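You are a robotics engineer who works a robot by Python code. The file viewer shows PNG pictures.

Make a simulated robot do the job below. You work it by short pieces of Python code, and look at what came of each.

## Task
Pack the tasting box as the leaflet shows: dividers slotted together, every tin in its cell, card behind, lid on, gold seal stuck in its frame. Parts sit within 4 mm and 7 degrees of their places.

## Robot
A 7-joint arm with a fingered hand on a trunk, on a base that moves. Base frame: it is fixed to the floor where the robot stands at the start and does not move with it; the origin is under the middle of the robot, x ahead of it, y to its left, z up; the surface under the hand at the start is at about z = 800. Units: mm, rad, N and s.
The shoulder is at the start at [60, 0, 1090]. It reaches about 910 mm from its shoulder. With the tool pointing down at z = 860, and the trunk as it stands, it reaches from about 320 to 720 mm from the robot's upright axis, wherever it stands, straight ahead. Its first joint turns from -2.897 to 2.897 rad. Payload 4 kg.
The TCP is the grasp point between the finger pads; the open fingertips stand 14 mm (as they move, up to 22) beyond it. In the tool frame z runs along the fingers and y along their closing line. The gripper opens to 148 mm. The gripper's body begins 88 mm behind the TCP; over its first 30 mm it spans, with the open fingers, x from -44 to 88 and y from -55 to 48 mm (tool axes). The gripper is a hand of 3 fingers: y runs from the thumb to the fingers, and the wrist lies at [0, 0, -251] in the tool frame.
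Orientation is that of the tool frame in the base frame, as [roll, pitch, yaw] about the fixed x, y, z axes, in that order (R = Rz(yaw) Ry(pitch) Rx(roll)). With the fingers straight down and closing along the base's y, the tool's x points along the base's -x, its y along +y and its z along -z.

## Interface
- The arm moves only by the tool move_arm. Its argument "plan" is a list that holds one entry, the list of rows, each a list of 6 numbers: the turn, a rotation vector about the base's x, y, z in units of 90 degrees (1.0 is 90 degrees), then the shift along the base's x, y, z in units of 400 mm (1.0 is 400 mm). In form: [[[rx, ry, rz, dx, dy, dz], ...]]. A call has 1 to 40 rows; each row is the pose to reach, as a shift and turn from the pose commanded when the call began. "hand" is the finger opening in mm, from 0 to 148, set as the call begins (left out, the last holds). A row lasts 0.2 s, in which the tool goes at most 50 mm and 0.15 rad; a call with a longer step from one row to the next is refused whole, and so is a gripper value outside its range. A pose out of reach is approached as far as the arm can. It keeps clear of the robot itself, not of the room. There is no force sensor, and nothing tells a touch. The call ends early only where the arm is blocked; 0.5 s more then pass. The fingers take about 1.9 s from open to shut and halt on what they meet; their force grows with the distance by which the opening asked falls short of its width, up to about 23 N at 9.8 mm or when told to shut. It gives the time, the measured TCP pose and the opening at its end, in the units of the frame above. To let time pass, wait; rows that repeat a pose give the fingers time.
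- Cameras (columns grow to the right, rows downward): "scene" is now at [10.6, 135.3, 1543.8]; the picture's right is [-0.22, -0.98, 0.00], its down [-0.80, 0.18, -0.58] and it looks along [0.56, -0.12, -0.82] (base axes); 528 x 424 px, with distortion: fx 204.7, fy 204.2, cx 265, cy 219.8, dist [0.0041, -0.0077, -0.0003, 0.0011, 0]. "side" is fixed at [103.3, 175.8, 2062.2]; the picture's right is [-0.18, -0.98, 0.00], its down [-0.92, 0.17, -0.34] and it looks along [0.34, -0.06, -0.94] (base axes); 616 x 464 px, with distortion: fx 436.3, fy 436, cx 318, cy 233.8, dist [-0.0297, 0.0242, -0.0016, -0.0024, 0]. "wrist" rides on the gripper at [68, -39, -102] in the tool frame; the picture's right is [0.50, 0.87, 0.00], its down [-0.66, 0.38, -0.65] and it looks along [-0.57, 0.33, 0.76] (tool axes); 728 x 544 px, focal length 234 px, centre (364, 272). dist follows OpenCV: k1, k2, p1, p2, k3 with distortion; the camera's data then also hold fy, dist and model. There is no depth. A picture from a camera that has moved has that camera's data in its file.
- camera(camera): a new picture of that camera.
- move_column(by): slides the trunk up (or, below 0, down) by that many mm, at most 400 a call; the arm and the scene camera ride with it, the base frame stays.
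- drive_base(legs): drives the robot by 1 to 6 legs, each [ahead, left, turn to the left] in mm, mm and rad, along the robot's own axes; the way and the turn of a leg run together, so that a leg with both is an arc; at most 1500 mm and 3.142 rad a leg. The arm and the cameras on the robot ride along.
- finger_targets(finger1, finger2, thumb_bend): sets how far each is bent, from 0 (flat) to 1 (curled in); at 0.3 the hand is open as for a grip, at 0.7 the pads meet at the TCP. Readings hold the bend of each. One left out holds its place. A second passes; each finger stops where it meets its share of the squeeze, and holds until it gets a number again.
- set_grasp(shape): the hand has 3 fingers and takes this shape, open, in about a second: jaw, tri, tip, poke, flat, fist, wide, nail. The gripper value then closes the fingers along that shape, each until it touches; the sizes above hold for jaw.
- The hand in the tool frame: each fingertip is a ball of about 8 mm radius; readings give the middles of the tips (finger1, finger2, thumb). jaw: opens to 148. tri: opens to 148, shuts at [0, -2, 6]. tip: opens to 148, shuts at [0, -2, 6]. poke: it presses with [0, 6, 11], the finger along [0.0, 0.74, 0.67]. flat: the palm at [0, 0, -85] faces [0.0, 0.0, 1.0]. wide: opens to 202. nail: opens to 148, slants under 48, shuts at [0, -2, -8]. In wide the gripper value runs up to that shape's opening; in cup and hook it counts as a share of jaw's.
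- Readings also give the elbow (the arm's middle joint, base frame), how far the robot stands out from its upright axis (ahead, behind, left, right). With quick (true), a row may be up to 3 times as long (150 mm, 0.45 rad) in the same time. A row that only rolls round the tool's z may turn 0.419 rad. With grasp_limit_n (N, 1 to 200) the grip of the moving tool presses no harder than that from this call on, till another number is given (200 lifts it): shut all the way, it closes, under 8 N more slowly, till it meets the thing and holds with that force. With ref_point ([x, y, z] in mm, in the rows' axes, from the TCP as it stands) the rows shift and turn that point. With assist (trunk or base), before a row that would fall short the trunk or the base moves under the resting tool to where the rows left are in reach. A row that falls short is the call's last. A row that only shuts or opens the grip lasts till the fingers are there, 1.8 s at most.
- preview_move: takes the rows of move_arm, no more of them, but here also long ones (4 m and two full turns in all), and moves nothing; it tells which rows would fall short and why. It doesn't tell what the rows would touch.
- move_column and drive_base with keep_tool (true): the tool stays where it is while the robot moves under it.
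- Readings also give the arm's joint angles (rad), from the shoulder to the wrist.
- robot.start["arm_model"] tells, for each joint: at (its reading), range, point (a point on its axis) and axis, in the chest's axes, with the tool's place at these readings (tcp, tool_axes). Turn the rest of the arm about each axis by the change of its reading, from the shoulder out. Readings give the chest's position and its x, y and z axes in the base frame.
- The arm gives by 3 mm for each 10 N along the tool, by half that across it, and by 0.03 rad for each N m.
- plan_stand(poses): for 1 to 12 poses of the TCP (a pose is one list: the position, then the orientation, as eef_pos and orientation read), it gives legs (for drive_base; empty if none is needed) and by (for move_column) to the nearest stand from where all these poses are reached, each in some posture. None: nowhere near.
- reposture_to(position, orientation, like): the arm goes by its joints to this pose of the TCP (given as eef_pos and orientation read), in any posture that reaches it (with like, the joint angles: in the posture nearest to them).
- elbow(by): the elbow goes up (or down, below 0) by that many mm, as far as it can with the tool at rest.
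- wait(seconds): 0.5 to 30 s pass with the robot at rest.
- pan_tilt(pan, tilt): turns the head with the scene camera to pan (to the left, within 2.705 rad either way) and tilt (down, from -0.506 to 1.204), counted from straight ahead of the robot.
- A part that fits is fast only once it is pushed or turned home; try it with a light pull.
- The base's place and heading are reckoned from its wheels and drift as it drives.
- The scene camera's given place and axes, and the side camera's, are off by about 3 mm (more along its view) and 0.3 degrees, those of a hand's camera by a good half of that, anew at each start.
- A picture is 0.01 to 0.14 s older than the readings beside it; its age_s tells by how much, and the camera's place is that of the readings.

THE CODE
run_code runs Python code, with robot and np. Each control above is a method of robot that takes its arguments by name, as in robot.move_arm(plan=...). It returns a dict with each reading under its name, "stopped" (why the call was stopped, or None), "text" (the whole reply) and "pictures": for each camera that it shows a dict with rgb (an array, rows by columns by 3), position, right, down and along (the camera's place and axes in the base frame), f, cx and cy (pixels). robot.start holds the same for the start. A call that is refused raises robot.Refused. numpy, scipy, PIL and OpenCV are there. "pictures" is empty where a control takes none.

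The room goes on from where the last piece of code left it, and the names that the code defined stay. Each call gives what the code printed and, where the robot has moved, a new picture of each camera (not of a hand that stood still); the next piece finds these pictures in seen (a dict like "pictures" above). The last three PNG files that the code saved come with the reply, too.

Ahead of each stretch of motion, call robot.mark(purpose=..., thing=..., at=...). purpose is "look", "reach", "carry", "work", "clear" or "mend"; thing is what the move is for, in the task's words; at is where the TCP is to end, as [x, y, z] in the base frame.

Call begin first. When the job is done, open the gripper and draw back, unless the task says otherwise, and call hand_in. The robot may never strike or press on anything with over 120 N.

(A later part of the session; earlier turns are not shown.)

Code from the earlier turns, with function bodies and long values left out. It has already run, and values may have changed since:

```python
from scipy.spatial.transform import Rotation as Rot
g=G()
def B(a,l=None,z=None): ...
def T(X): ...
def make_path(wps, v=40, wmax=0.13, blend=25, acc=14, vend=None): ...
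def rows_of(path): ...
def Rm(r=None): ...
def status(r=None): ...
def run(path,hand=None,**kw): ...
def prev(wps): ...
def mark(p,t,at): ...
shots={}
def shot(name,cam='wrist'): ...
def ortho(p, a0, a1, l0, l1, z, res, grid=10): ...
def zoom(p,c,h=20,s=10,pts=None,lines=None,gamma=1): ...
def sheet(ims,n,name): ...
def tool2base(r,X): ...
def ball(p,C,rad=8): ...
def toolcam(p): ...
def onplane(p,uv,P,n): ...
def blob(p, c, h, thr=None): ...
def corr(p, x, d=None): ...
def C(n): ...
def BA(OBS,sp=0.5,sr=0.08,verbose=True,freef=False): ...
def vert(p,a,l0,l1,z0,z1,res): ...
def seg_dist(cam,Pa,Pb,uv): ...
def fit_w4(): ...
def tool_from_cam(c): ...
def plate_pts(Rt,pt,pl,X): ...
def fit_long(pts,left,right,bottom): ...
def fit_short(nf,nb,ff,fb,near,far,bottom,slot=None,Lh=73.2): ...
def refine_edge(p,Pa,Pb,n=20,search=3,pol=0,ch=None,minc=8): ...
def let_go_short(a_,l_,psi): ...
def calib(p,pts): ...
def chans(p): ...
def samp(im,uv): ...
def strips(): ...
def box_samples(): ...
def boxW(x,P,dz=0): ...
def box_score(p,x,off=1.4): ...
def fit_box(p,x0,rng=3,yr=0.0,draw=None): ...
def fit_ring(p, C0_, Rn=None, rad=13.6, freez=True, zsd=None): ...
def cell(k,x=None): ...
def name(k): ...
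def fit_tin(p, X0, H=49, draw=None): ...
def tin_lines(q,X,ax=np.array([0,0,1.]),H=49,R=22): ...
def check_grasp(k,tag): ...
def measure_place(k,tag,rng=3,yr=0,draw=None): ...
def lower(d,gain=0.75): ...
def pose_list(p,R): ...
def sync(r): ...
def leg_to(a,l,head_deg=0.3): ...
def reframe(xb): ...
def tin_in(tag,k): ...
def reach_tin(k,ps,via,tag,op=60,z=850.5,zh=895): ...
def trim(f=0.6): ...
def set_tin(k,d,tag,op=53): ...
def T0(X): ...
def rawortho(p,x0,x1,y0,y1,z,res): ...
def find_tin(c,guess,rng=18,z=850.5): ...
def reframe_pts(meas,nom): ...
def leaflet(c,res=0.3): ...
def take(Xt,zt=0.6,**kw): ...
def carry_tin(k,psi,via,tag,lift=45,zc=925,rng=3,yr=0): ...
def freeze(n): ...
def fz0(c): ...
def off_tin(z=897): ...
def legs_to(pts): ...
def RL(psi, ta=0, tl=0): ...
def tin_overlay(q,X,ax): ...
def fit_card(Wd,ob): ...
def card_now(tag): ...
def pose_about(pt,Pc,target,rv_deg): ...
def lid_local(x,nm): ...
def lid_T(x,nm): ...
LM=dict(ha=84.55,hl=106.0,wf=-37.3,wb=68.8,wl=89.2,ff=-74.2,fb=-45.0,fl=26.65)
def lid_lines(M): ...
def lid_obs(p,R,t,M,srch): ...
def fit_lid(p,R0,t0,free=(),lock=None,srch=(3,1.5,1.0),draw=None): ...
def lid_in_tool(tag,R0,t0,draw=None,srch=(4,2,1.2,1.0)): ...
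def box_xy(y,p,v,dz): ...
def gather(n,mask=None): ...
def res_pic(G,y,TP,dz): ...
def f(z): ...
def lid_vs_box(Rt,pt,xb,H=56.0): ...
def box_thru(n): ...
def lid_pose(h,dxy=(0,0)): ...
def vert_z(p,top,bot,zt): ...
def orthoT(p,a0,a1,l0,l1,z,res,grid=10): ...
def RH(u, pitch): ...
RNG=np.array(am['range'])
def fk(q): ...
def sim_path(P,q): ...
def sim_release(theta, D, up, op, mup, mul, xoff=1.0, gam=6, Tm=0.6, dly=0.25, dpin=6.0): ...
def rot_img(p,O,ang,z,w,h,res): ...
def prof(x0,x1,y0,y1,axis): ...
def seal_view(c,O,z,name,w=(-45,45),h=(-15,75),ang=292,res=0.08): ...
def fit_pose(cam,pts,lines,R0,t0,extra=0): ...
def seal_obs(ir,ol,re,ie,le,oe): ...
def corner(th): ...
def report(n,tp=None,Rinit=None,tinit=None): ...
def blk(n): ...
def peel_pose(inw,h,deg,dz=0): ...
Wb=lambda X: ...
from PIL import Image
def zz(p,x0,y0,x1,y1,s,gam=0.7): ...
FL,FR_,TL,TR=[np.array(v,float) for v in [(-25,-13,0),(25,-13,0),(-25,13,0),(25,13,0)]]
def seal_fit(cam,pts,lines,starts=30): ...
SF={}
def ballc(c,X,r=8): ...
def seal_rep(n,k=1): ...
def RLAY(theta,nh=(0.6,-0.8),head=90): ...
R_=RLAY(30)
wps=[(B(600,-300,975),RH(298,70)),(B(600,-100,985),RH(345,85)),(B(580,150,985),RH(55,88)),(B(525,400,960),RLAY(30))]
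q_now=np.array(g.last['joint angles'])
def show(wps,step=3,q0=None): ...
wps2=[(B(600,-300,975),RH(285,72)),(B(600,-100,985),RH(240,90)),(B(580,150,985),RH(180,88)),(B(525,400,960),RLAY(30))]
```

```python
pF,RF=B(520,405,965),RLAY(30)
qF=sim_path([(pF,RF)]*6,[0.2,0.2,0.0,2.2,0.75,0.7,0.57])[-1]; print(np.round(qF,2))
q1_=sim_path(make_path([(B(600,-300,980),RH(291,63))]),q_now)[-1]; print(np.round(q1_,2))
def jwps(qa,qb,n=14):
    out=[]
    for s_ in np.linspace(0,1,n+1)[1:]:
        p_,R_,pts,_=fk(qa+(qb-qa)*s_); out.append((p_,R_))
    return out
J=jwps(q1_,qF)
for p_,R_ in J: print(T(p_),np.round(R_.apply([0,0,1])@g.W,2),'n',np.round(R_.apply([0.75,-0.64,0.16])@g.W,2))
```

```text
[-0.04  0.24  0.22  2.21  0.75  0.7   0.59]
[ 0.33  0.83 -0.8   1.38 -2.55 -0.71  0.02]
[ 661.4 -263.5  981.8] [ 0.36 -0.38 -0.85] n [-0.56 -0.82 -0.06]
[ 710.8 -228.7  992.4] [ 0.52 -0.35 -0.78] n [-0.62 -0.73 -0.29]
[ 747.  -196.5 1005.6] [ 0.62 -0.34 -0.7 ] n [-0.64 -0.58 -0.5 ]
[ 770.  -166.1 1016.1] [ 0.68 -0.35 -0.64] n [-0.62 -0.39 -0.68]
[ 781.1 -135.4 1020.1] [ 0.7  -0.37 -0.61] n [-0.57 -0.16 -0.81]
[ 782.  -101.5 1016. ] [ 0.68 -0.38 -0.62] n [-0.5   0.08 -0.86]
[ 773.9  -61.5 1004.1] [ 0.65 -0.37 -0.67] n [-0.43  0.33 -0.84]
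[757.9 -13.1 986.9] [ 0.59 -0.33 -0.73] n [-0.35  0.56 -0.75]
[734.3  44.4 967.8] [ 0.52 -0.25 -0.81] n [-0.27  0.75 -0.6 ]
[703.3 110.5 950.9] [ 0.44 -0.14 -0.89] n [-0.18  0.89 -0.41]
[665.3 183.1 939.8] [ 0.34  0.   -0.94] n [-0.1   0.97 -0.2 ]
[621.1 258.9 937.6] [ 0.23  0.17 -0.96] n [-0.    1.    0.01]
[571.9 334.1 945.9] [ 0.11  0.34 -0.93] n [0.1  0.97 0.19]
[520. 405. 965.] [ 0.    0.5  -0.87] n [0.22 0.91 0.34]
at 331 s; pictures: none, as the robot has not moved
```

```python
from scipy.interpolate import CubicSpline
def pos_ik(q,p,free=(0,1,3)):
    q=q.copy()
    for it in range(12):
        p0,R0_,pts,axs=fk(q);Jp=np.cross(axs,p0-pts).T[:,list(free)]
        q[list(free)]+=np.linalg.solve(Jp,p-p0)
    return q
cs=CubicSpline([0,0.3,0.65,1],[B(600,-300,980),B(610,-90,975),B(585,165,970),pF])
q=q1_.copy(); Wc=[]
for s_ in np.linspace(0,1,17)[1:]:
    q[[2,4,5,6]]=(q1_+(qF-q1_)*s_)[[2,4,5,6]]
    q=pos_ik(q,cs(s_)); p_,R_,pts,_=fk(q); Wc.append((p_,R_))
    print(T(p_),np.round(q,2),np.round(R_.apply([0,0,1])@g.W,2),'cam',T(p_+R_.apply([68,-39,-102])))
Wc[-1]=(pF,RF)
wpsC=[(B(600,-300,980),RH(291,63))]+Wc
P=make_path(wpsC,v=35,blend=30,acc=8); print(len(P))
r=robot.preview_move(plan=[rows_of(P)]); print(r['text'],r.keys())
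Q=sim_path(P,q_now); print(np.round(Q[::3],2))
```

```text
[ 604.5 -257.8  978.9] [ 0.32  0.7  -0.73  1.58 -2.34 -0.62  0.06] [ 0.32 -0.35 -0.88] cam [ 510.2 -270.4 1065.6]
[ 607.7 -214.7  977.8] [ 0.31  0.58 -0.67  1.77 -2.14 -0.54  0.09] [ 0.43 -0.3  -0.85] cam [ 496.7 -218.6 1042.7]
[ 609.6 -170.7  976.8] [ 0.29  0.48 -0.61  1.94 -1.93 -0.45  0.13] [ 0.51 -0.27 -0.82] cam [ 490.5 -161.  1024.3]
[ 610.3 -126.1  975.8] [ 0.26  0.39 -0.54  2.08 -1.72 -0.36  0.17] [ 0.55 -0.26 -0.79] cam [ 489.4 -101.1 1011.9]
[609.8 -80.9 974.8] [ 0.22  0.31 -0.48  2.2  -1.52 -0.27  0.2 ] [ 0.57 -0.26 -0.78] cam [ 491.3  -41.3 1005.6]
[608.  -35.5 973.9] [ 0.16  0.24 -0.42  2.29 -1.31 -0.18  0.24] [ 0.58 -0.25 -0.78] cam [ 494.5   16.9 1004.3]
[604.9  10.2 973. ] [ 0.1   0.18 -0.35  2.36 -1.11 -0.09  0.27] [ 0.57 -0.23 -0.79] cam [ 497.8   72.8 1006.9]
[600.6  56.  972.1] [ 0.03  0.13 -0.29  2.4  -0.9  -0.01  0.31] [ 0.55 -0.21 -0.81] cam [ 500.8  126.2 1012.7]
[595.  101.6 971.2] [-0.03  0.09 -0.23  2.41 -0.69  0.08  0.34] [ 0.52 -0.17 -0.84] cam [ 503.5  177.1 1021. ]
[588.1 147.  970.3] [-0.09  0.07 -0.16  2.41 -0.49  0.17  0.38] [ 0.48 -0.12 -0.87] cam [ 506.3  225.1 1031.6]
[580.  191.9 969.5] [-0.13  0.06 -0.1   2.39 -0.28  0.26  0.42] [ 0.43 -0.06 -0.9 ] cam [ 509.8  269.9 1044. ]
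[570.5 236.3 968.6] [-0.15  0.07 -0.04  2.35 -0.08  0.35  0.45] [ 0.36  0.02 -0.93] cam [ 514.7  310.6 1057.6]
[559.8 279.9 967.7] [-0.15  0.09  0.03  2.31  0.13  0.44  0.49] [ 0.29  0.11 -0.95] cam [ 521.4  346.3 1071.1]
[547.8 322.7 966.8] [-0.13  0.12  0.09  2.27  0.34  0.52  0.52] [ 0.2   0.22 -0.95] cam [ 530.   375.9 1082.6]
[534.6 364.4 965.9] [-0.09  0.17  0.15  2.23  0.54  0.61  0.56] [ 0.1   0.36 -0.93] cam [ 540.2  399.2 1089.7]
[520. 405. 965.] [-0.04  0.24  0.22  2.21  0.75  0.7   0.59] [-0.    0.5  -0.87] cam [ 551.   416.4 1089.3]
34
every row is in reach
fingertips at the last pose, as now bent (base frame): [[630.0, 322.0, 963.0], [565.0, 294.0, 942.0], [566.0, 358.0, 978.0]] dict_keys(['stopped', 'text', 'every row is in reach', 'fingertips at the last pose, as now bent (base frame)', 'pictures'])
[[ 0.43  0.94 -0.73  1.32 -2.49 -0.65 -0.02]
 [ 0.34  0.82 -0.78  1.4  -2.53 -0.7   0.03]
 [ 0.33  0.66 -0.7   1.62 -2.33 -0.6   0.09]
 [ 0.33  0.52 -0.6   1.86 -2.08 -0.47  0.15]
 [ 0.31  0.37 -0.48  2.09 -1.75 -0.33  0.19]
 [ 0.19  0.24 -0.39  2.29 -1.34 -0.18  0.25]
 [ 0.12  0.12 -0.17  2.4  -1.06  0.03  0.51]
 [ 0.33  0.07  0.32  2.4  -0.52  0.23  0.51]
 [ 0.29  0.09  0.45  2.33 -0.09  0.39  0.57]
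 [ 0.28  0.15  0.53  2.26  0.24  0.52  0.64]
 [ 0.3   0.24  0.59  2.22  0.5   0.61  0.71]
 [ 0.31  0.28  0.61  2.21  0.6   0.64  0.72]]
at 331 s; pictures: scene, wrist, side
```

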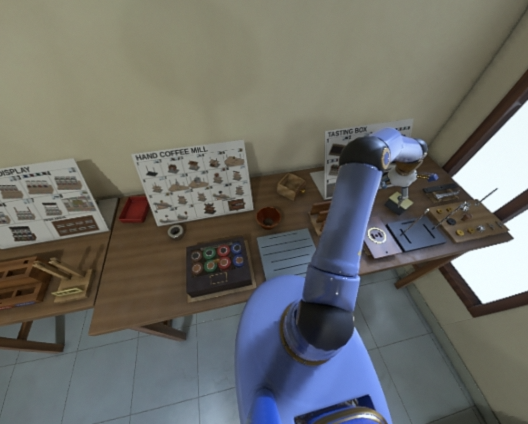

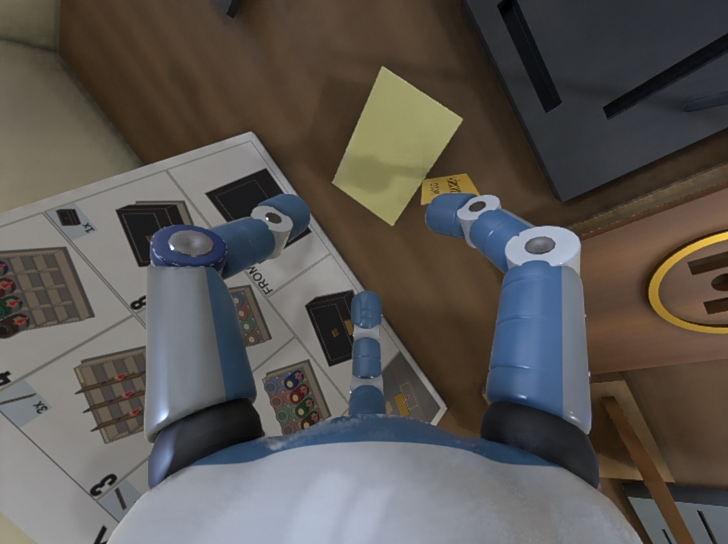

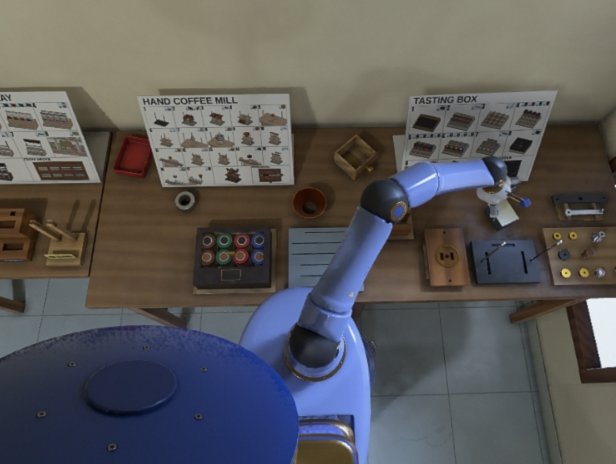

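```python
mark('carry','gold seal',pF)
r=run(P+[P[-1]])
shot('h6')
Image.fromarray(shots['h6']['rgb']).resize((1456,1088),Image.BICUBIC).save('w.png')
print(r['text'])
```

```text
t 338.3 T [521.1 404.8 966.6] err [ 1.1 -0.2  1.6] rot err deg [-0.12 -0.03 -0.18] open 69.5 stop None
  tips [[37.1, 21.4, 5.7], [-36.8, 21.9, 5.6], [-0.6, -43.1, 6.0]] q [0.244, 0.269, 0.541, 2.206, 0.627, 0.648, 0.71] chest [158.1, 177.6, 1088.8]
time: 338.3
eef_pos: [586.4, 321.4, 966.6]
orientation: [-2.711, -0.304, 0.418]
opening: 69.5
shape: jaw
bend: [0.51, 0.51, 0.51]
fingertips: [[37.1, 21.4, 5.7], [-36.8, 21.9, 5.6], [-0.6, -43.1, 6.0]]
joint angles: [0.244, 0.269, 0.541, 2.206, 0.627, 0.648, 0.71]
elbow: [336.5, 140.3, 1404.2]
joints allow a turn about the tool's z of: [2.443, -5.236]
trunk travel left (down, up): [-525.0, 65.0]
robot x, y, heading: [160.0, 175.6, -0.151]
stands out: [477.0, 346.0, 323.0, 291.0]
chest position: [158.1, 177.6, 1088.8]
chest axes: [[0.9884, -0.1516, -0.0002], [0.1516, 0.9884, 0.0], [0.0002, 0.0, 1.0]]
head pan, tilt: [-0.218, 0.956]
at 338 s; pictures: scene, wrist, side, w.png
```

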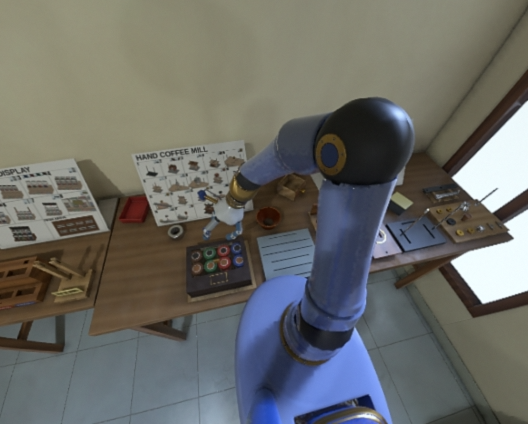

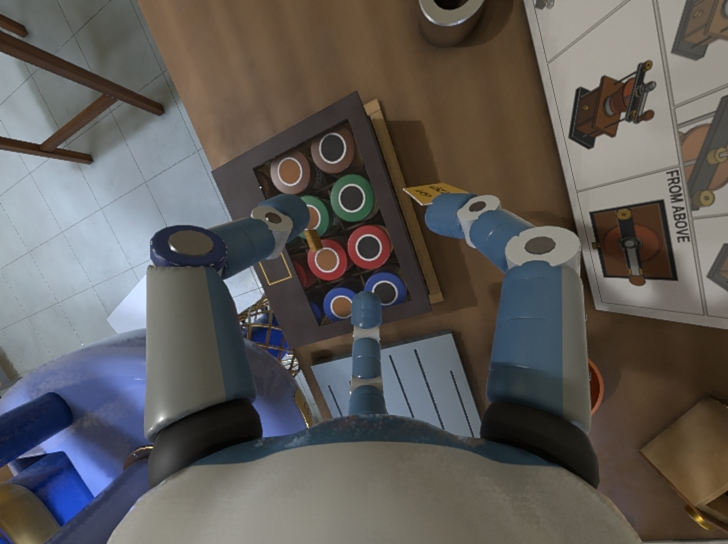

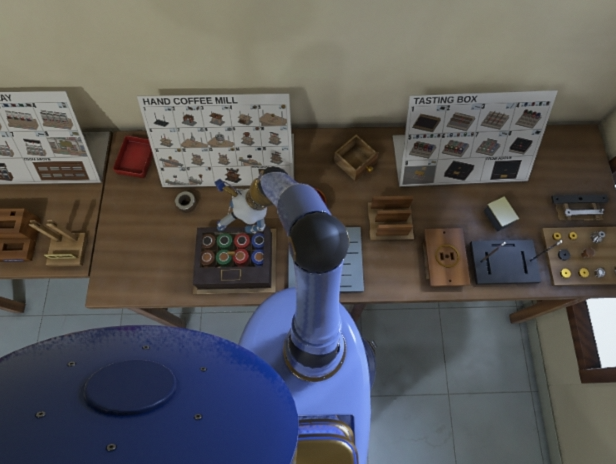

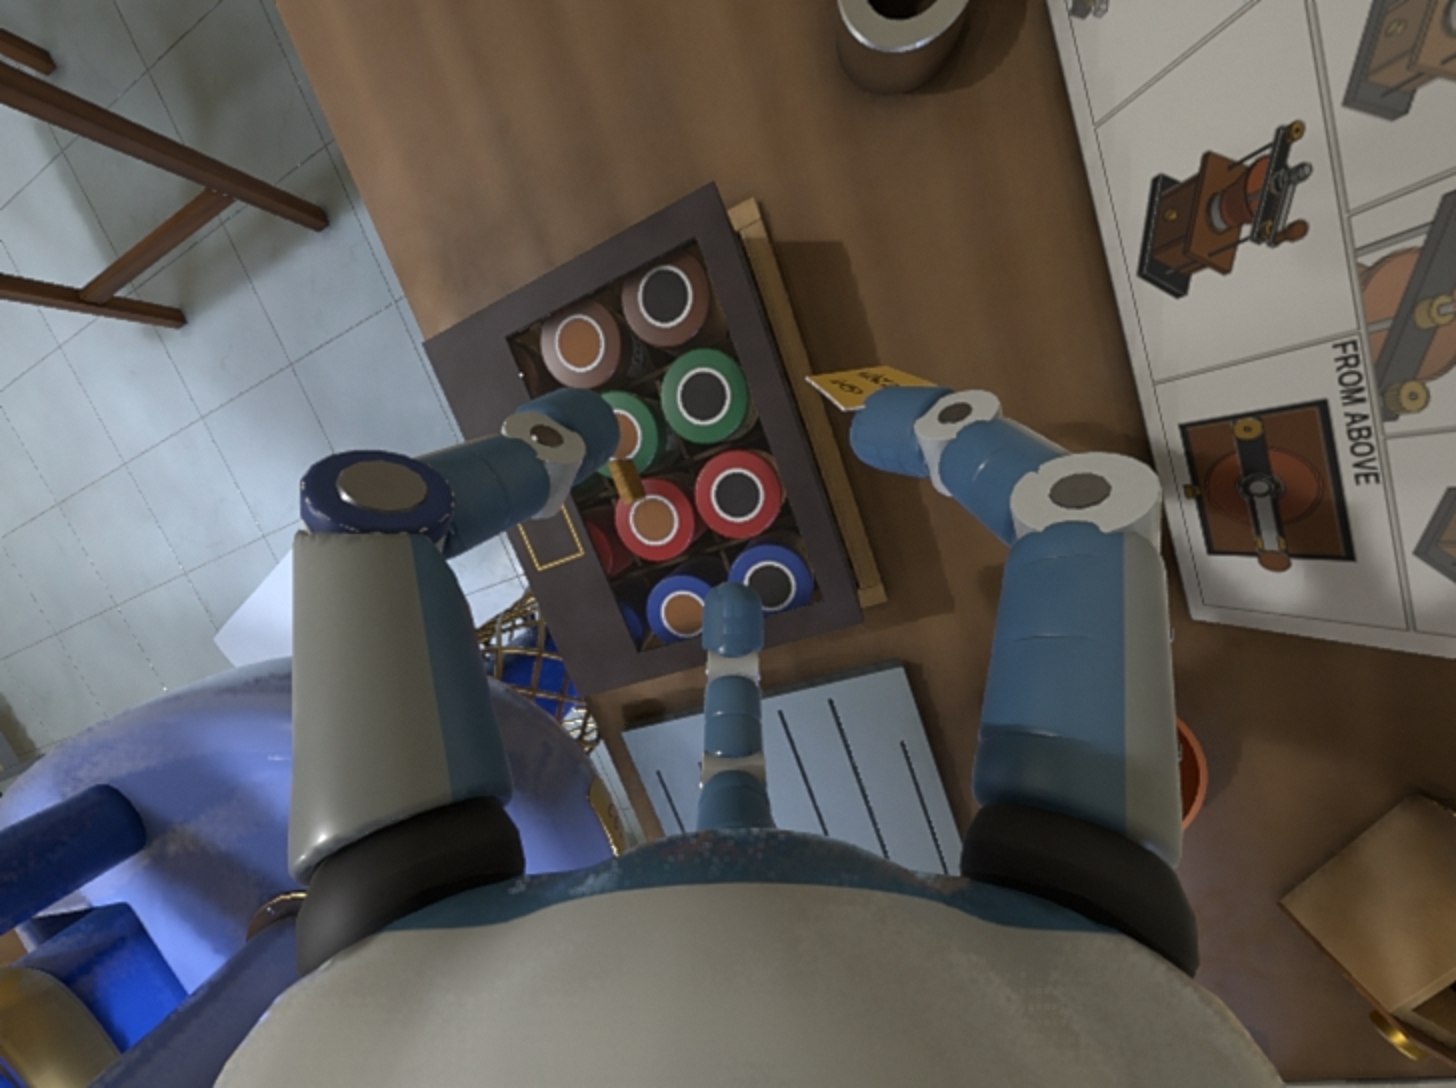

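```python
print(LM)
mark('carry','gold seal',B(411,405,966))
r=robot.drive_base(legs=[[-110,0,0]]); g.last=r; print(r['text'])
shot('h7')
Image.fromarray(shots['h7']['rgb']).resize((1456,1088),Image.BICUBIC).save('w.png')
```

```text
{'ha': np.float64(84.52441764518753), 'hl': np.float64(106.06308191969862), 'wf': np.float64(-37.6915748398622), 'wb': np.float64(70.04502914231443), 'wl': np.float64(89.41796947346626), 'ff': np.float64(-74.14079799671808), 'fb': np.float64(-44.780005353438604), 'fl': np.float64(26.513808682711577)}
time: 339.9
eef_pos: [476.3, 340.4, 966.3]
orientation: [-2.712, -0.307, 0.418]
opening: 69.5
shape: jaw
bend: [0.51, 0.51, 0.51]
fingertips: [[37.1, 21.4, 5.7], [-36.8, 21.9, 5.6], [-0.6, -43.1, 6.0]]
joint angles: [0.246, 0.269, 0.541, 2.206, 0.627, 0.648, 0.709]
elbow: [227.6, 153.7, 1405.2]
trunk travel left (down, up): [-524.0, 66.0]
robot x, y, heading: [49.4, 196.1, -0.15]
stands out: [477.0, 336.0, 323.0, 289.0]
chest position: [47.7, 194.5, 1089.0]
chest axes: [[0.9885, -0.1514, -0.0003], [0.1514, 0.9885, -0.0001], [0.0003, 0.0, 1.0]]
head pan, tilt: [-0.218, 0.956]
at 340 s; pictures: scene, wrist, side, w.png
```

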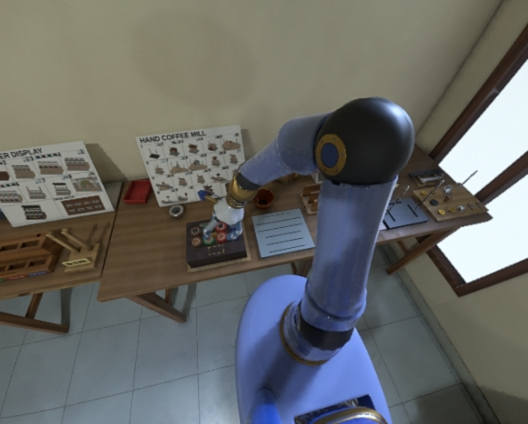

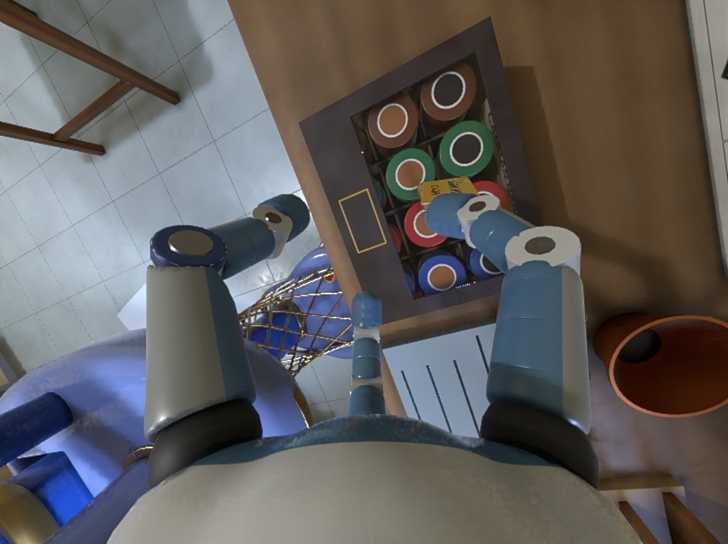

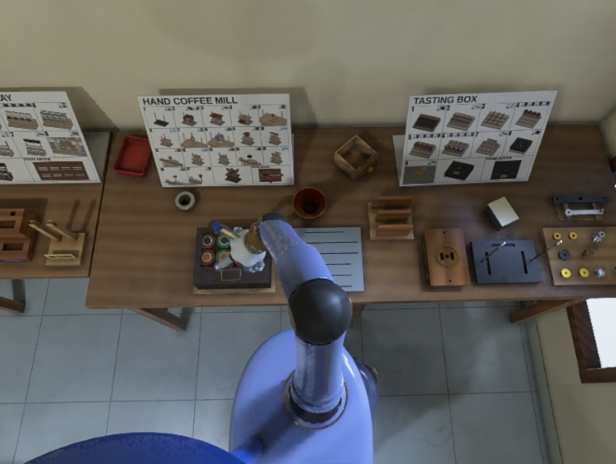

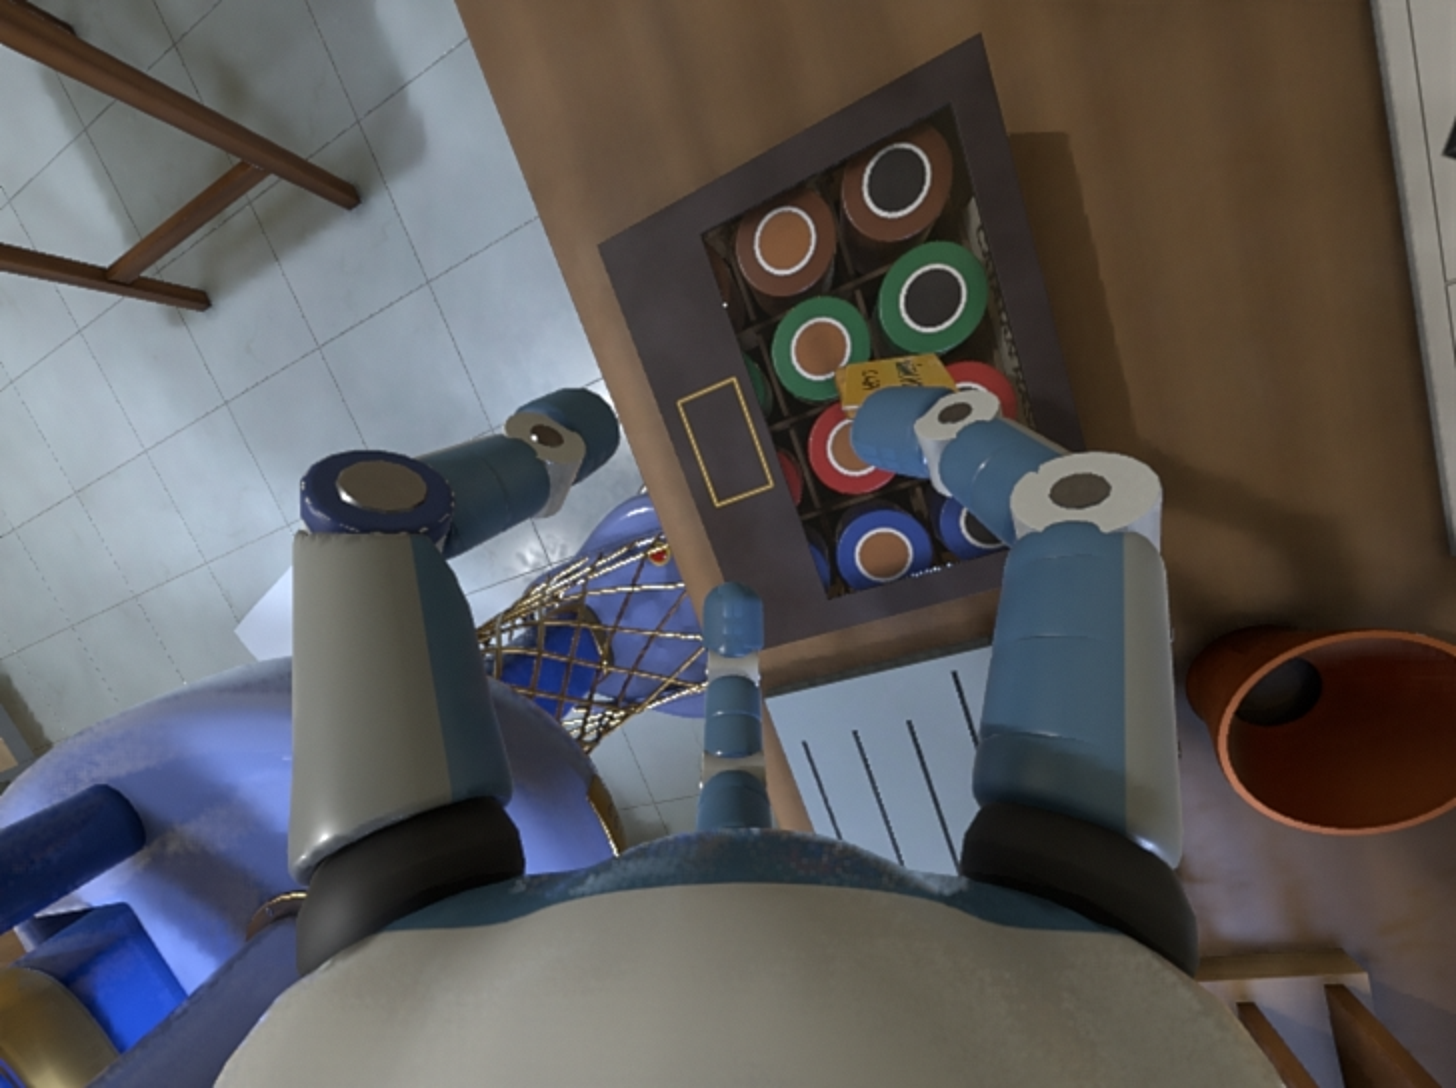

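```python
g.p=np.array(g.last['eef_pos'],float)-g.W@np.array([1.1,-0.2,1.3]); status()
c=C('h7')
RlidN=Rot.from_matrix(g.W)*Rot.from_euler('z',0.4,degrees=True)
Rl,tl_,M_=fit_lid(c,RlidN,B(452,431.5,863),srch=(7,4,2,1.0),draw='w.png')
print(T(tl_),np.round((Rot.from_matrix(g.W).inv()*Rl).as_euler('xyz',degrees=True),2))
print('frame centre',T(Rl.apply([-59.46,0,0])+tl_))
zoom(c,(445,195),40,14,gamma=0.8).save('w2.png')
```

```text
t 339.9 T [409.4 406.5 966.3] err [ 1.1 -0.2  1.3] rot err deg [-0.07 -0.2  -0.2 ] open 69.5 stop None
  tips [[37.1, 21.4, 5.7], [-36.8, 21.9, 5.6], [-0.6, -43.1, 6.0]] q [0.246, 0.269, 0.541, 2.206, 0.627, 0.648, 0.709] chest [47.7, 194.5, 1089.0]
{'ha+': (34, 0.23), 'ha-': (57, -0.03), 'hl+': (55, -0.01), 'hl-': (38, 0.04), 'wb+': (7, -0.37), 'wf+': (48, -0.07), 'wl+': (29, -0.22), 'wl-': (7, 0.02), 'fb+': (17, 0.02), 'ff+': (17, -0.01), 'fl+': (9, 0.12), 'fl-': (9, 0.18)} 386
[451.  430.4 864.1] [ 0.09 -0.29  0.27]
frame centre [391.5 430.2 863.8]
at 340 s; pictures: w.png, w2.png
```

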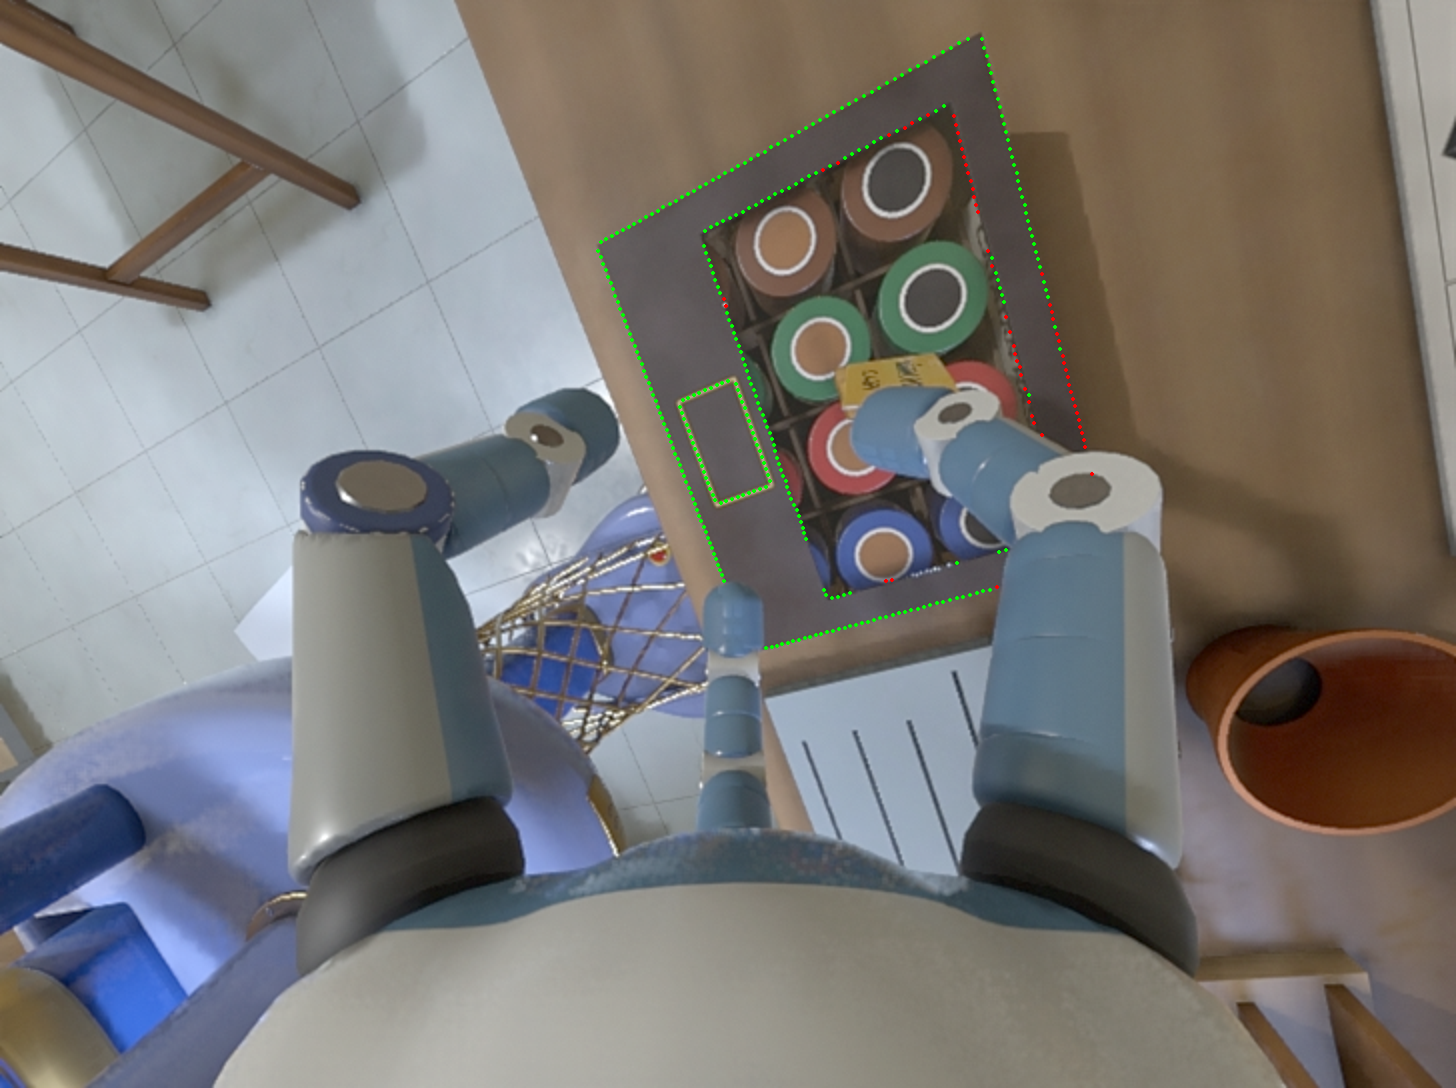

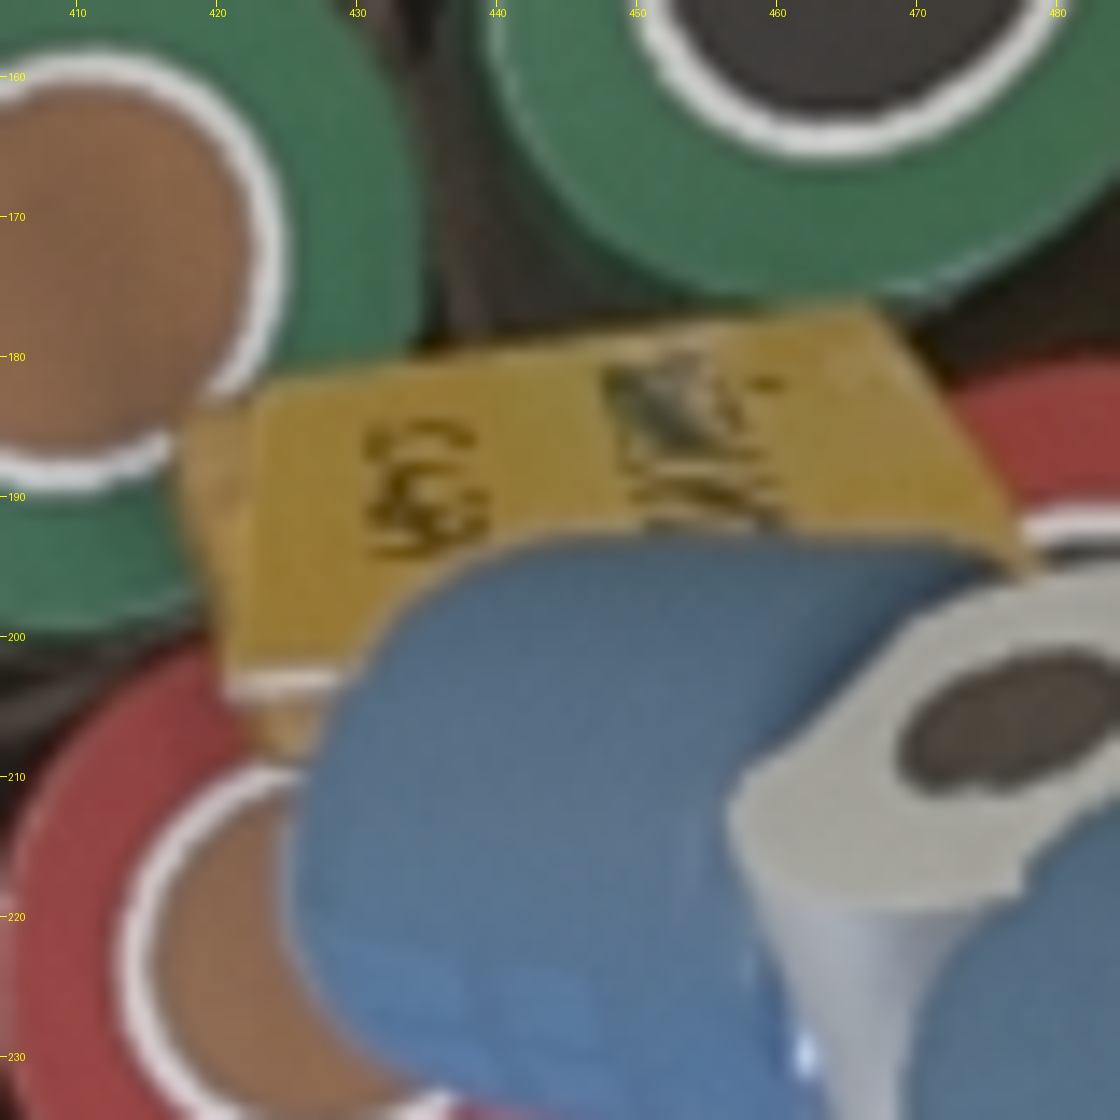

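```python
FC=B(391.5,430.2,863.6)
mark('carry','gold seal',g.p)
r=robot.finger_targets(finger1=0.83,finger2=0.55,thumb_bend=0.53); g.last=r; status(r); print(r['bend'])
shot('h8')
zoom(shots['h8'],(360,260),90,7,gamma=0.8).save('w.png')
```

```text
t 341.2 T [409.6 406.5 966.4] err [ 1.3 -0.2  1.4] rot err deg [-0.07 -0.2  -0.2 ] open 28.1 stop None
  tips [[2.5, 0.0, -7.7], [-32.2, 17.7, 6.3], [-0.1, -39.6, 6.5]] q [0.246, 0.269, 0.541, 2.206, 0.627, 0.648, 0.709] chest [47.9, 194.5, 1089.0]
[0.76, 0.54, 0.53]
at 341 s; pictures: scene, wrist, side, w.png
```

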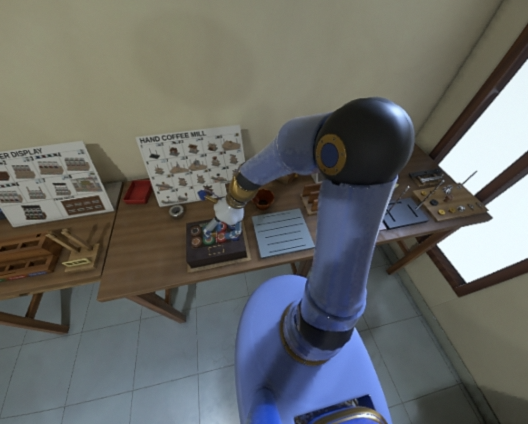

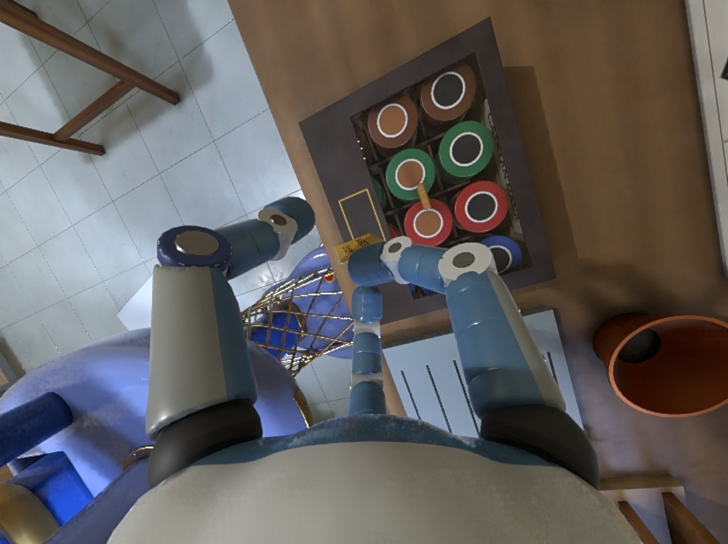

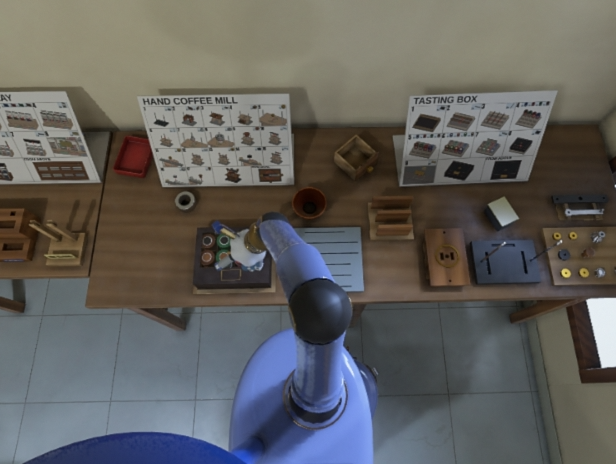

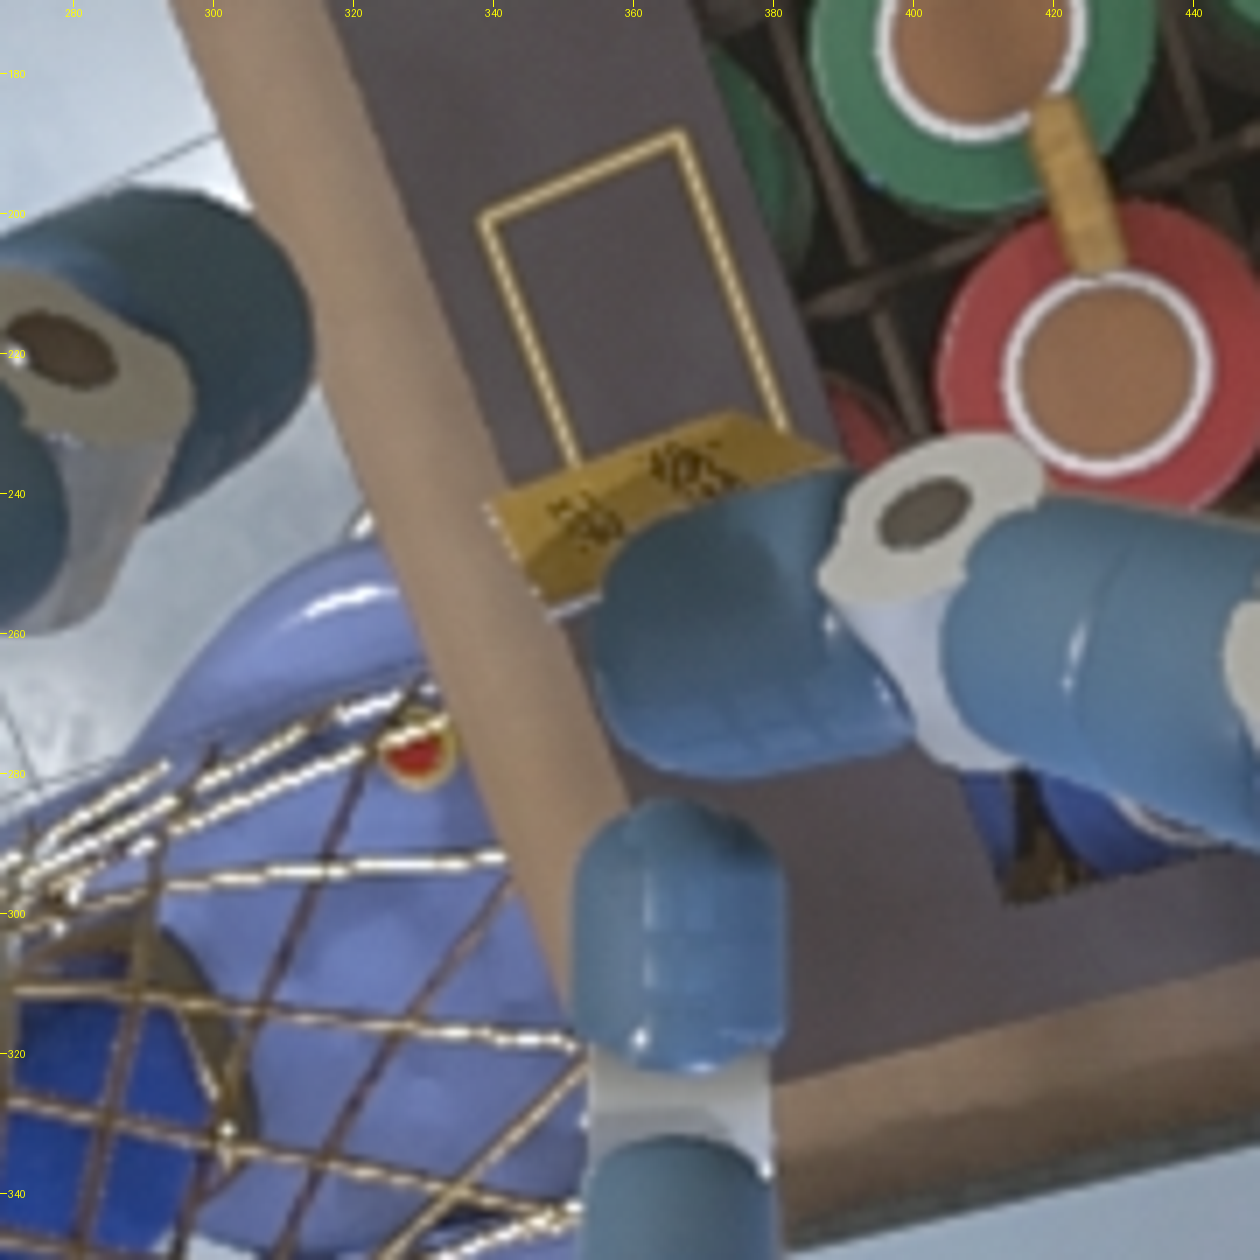

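```python
r=robot.wait(seconds=2); g.last=r; status(r); print(r['bend'])
shot('h9')
c=C('h9'); R_,p_=tool_from_cam(c)
zoom(c,(365,255),40,14,gamma=0.8,lines=[ballc(c,R_.apply(x)+p_) for x in r['fingertips']]).save('w.png')
```

```text
t 344.1 T [409.6 406.5 966.4] err [ 1.3 -0.2  1.4] rot err deg [-0.07 -0.2  -0.2 ] open 25.4 stop None
  tips [[-9.2, -6.2, -14.6], [-32.2, 17.7, 6.3], [-0.1, -39.6, 6.5]] q [0.246, 0.269, 0.541, 2.206, 0.627, 0.648, 0.709] chest [47.8, 194.5, 1089.0]
[0.83, 0.54, 0.53]
at 344 s; pictures: scene, wrist, side, w.png
```

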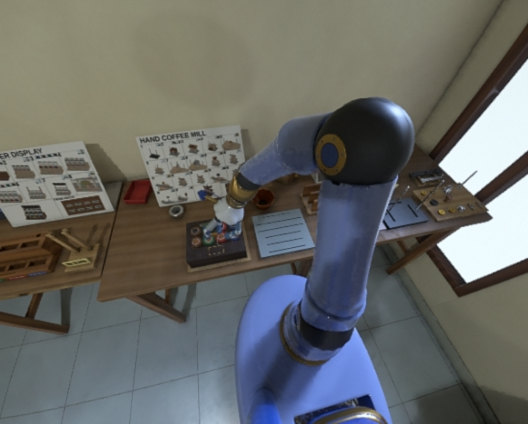

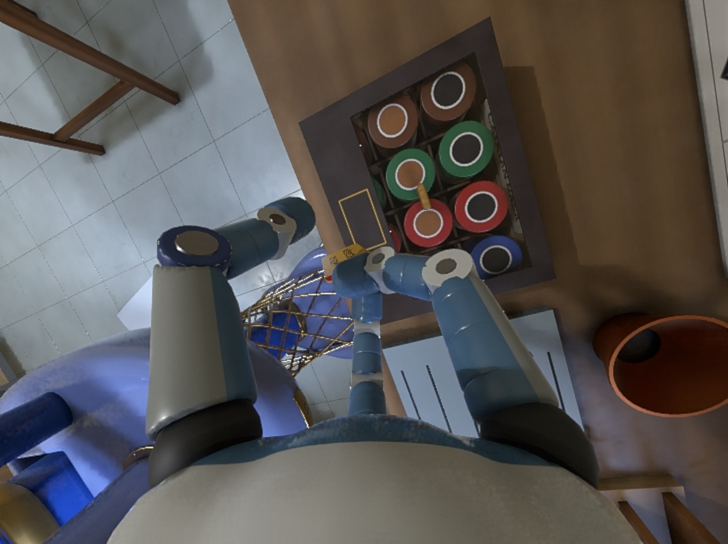

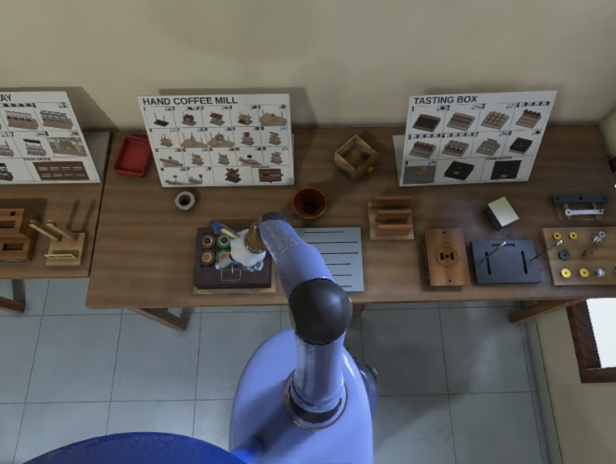

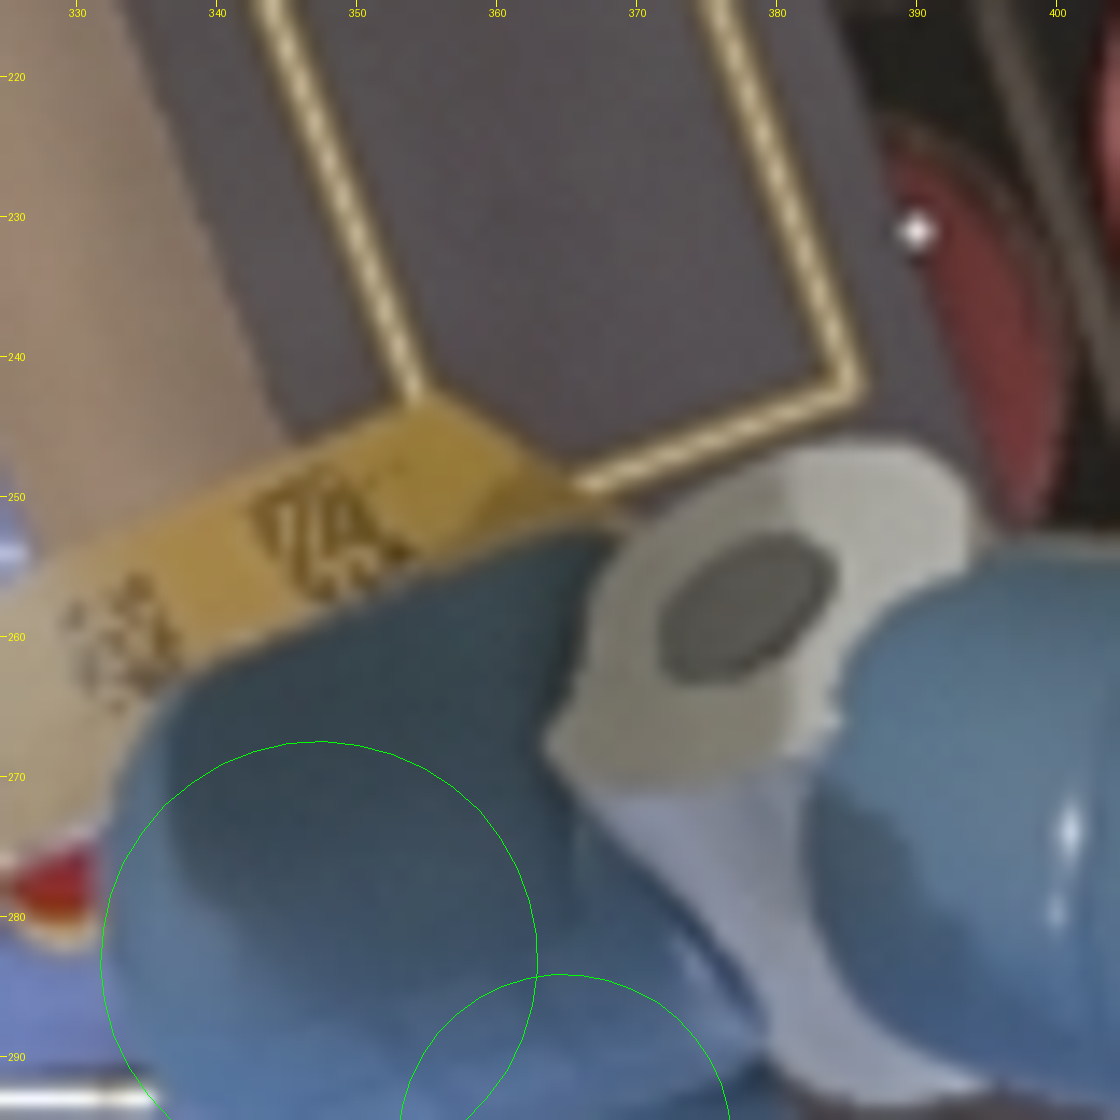

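```python
zoom(c,(345,262),32,18,gamma=0.9).save('w.png')
shot('h9s','scene'); shot('h9d','side')
W=Image.new('RGB',(1440,720))
W.paste(zoom(shots['h9s'],(222,232),30,12,gamma=0.8),(0,0)); W.paste(zoom(shots['h9d'],(240,258),30,12,gamma=0.8),(720,0)); W.save('s.png')
```

```text
at 344 s; pictures: w.png, s.png
```

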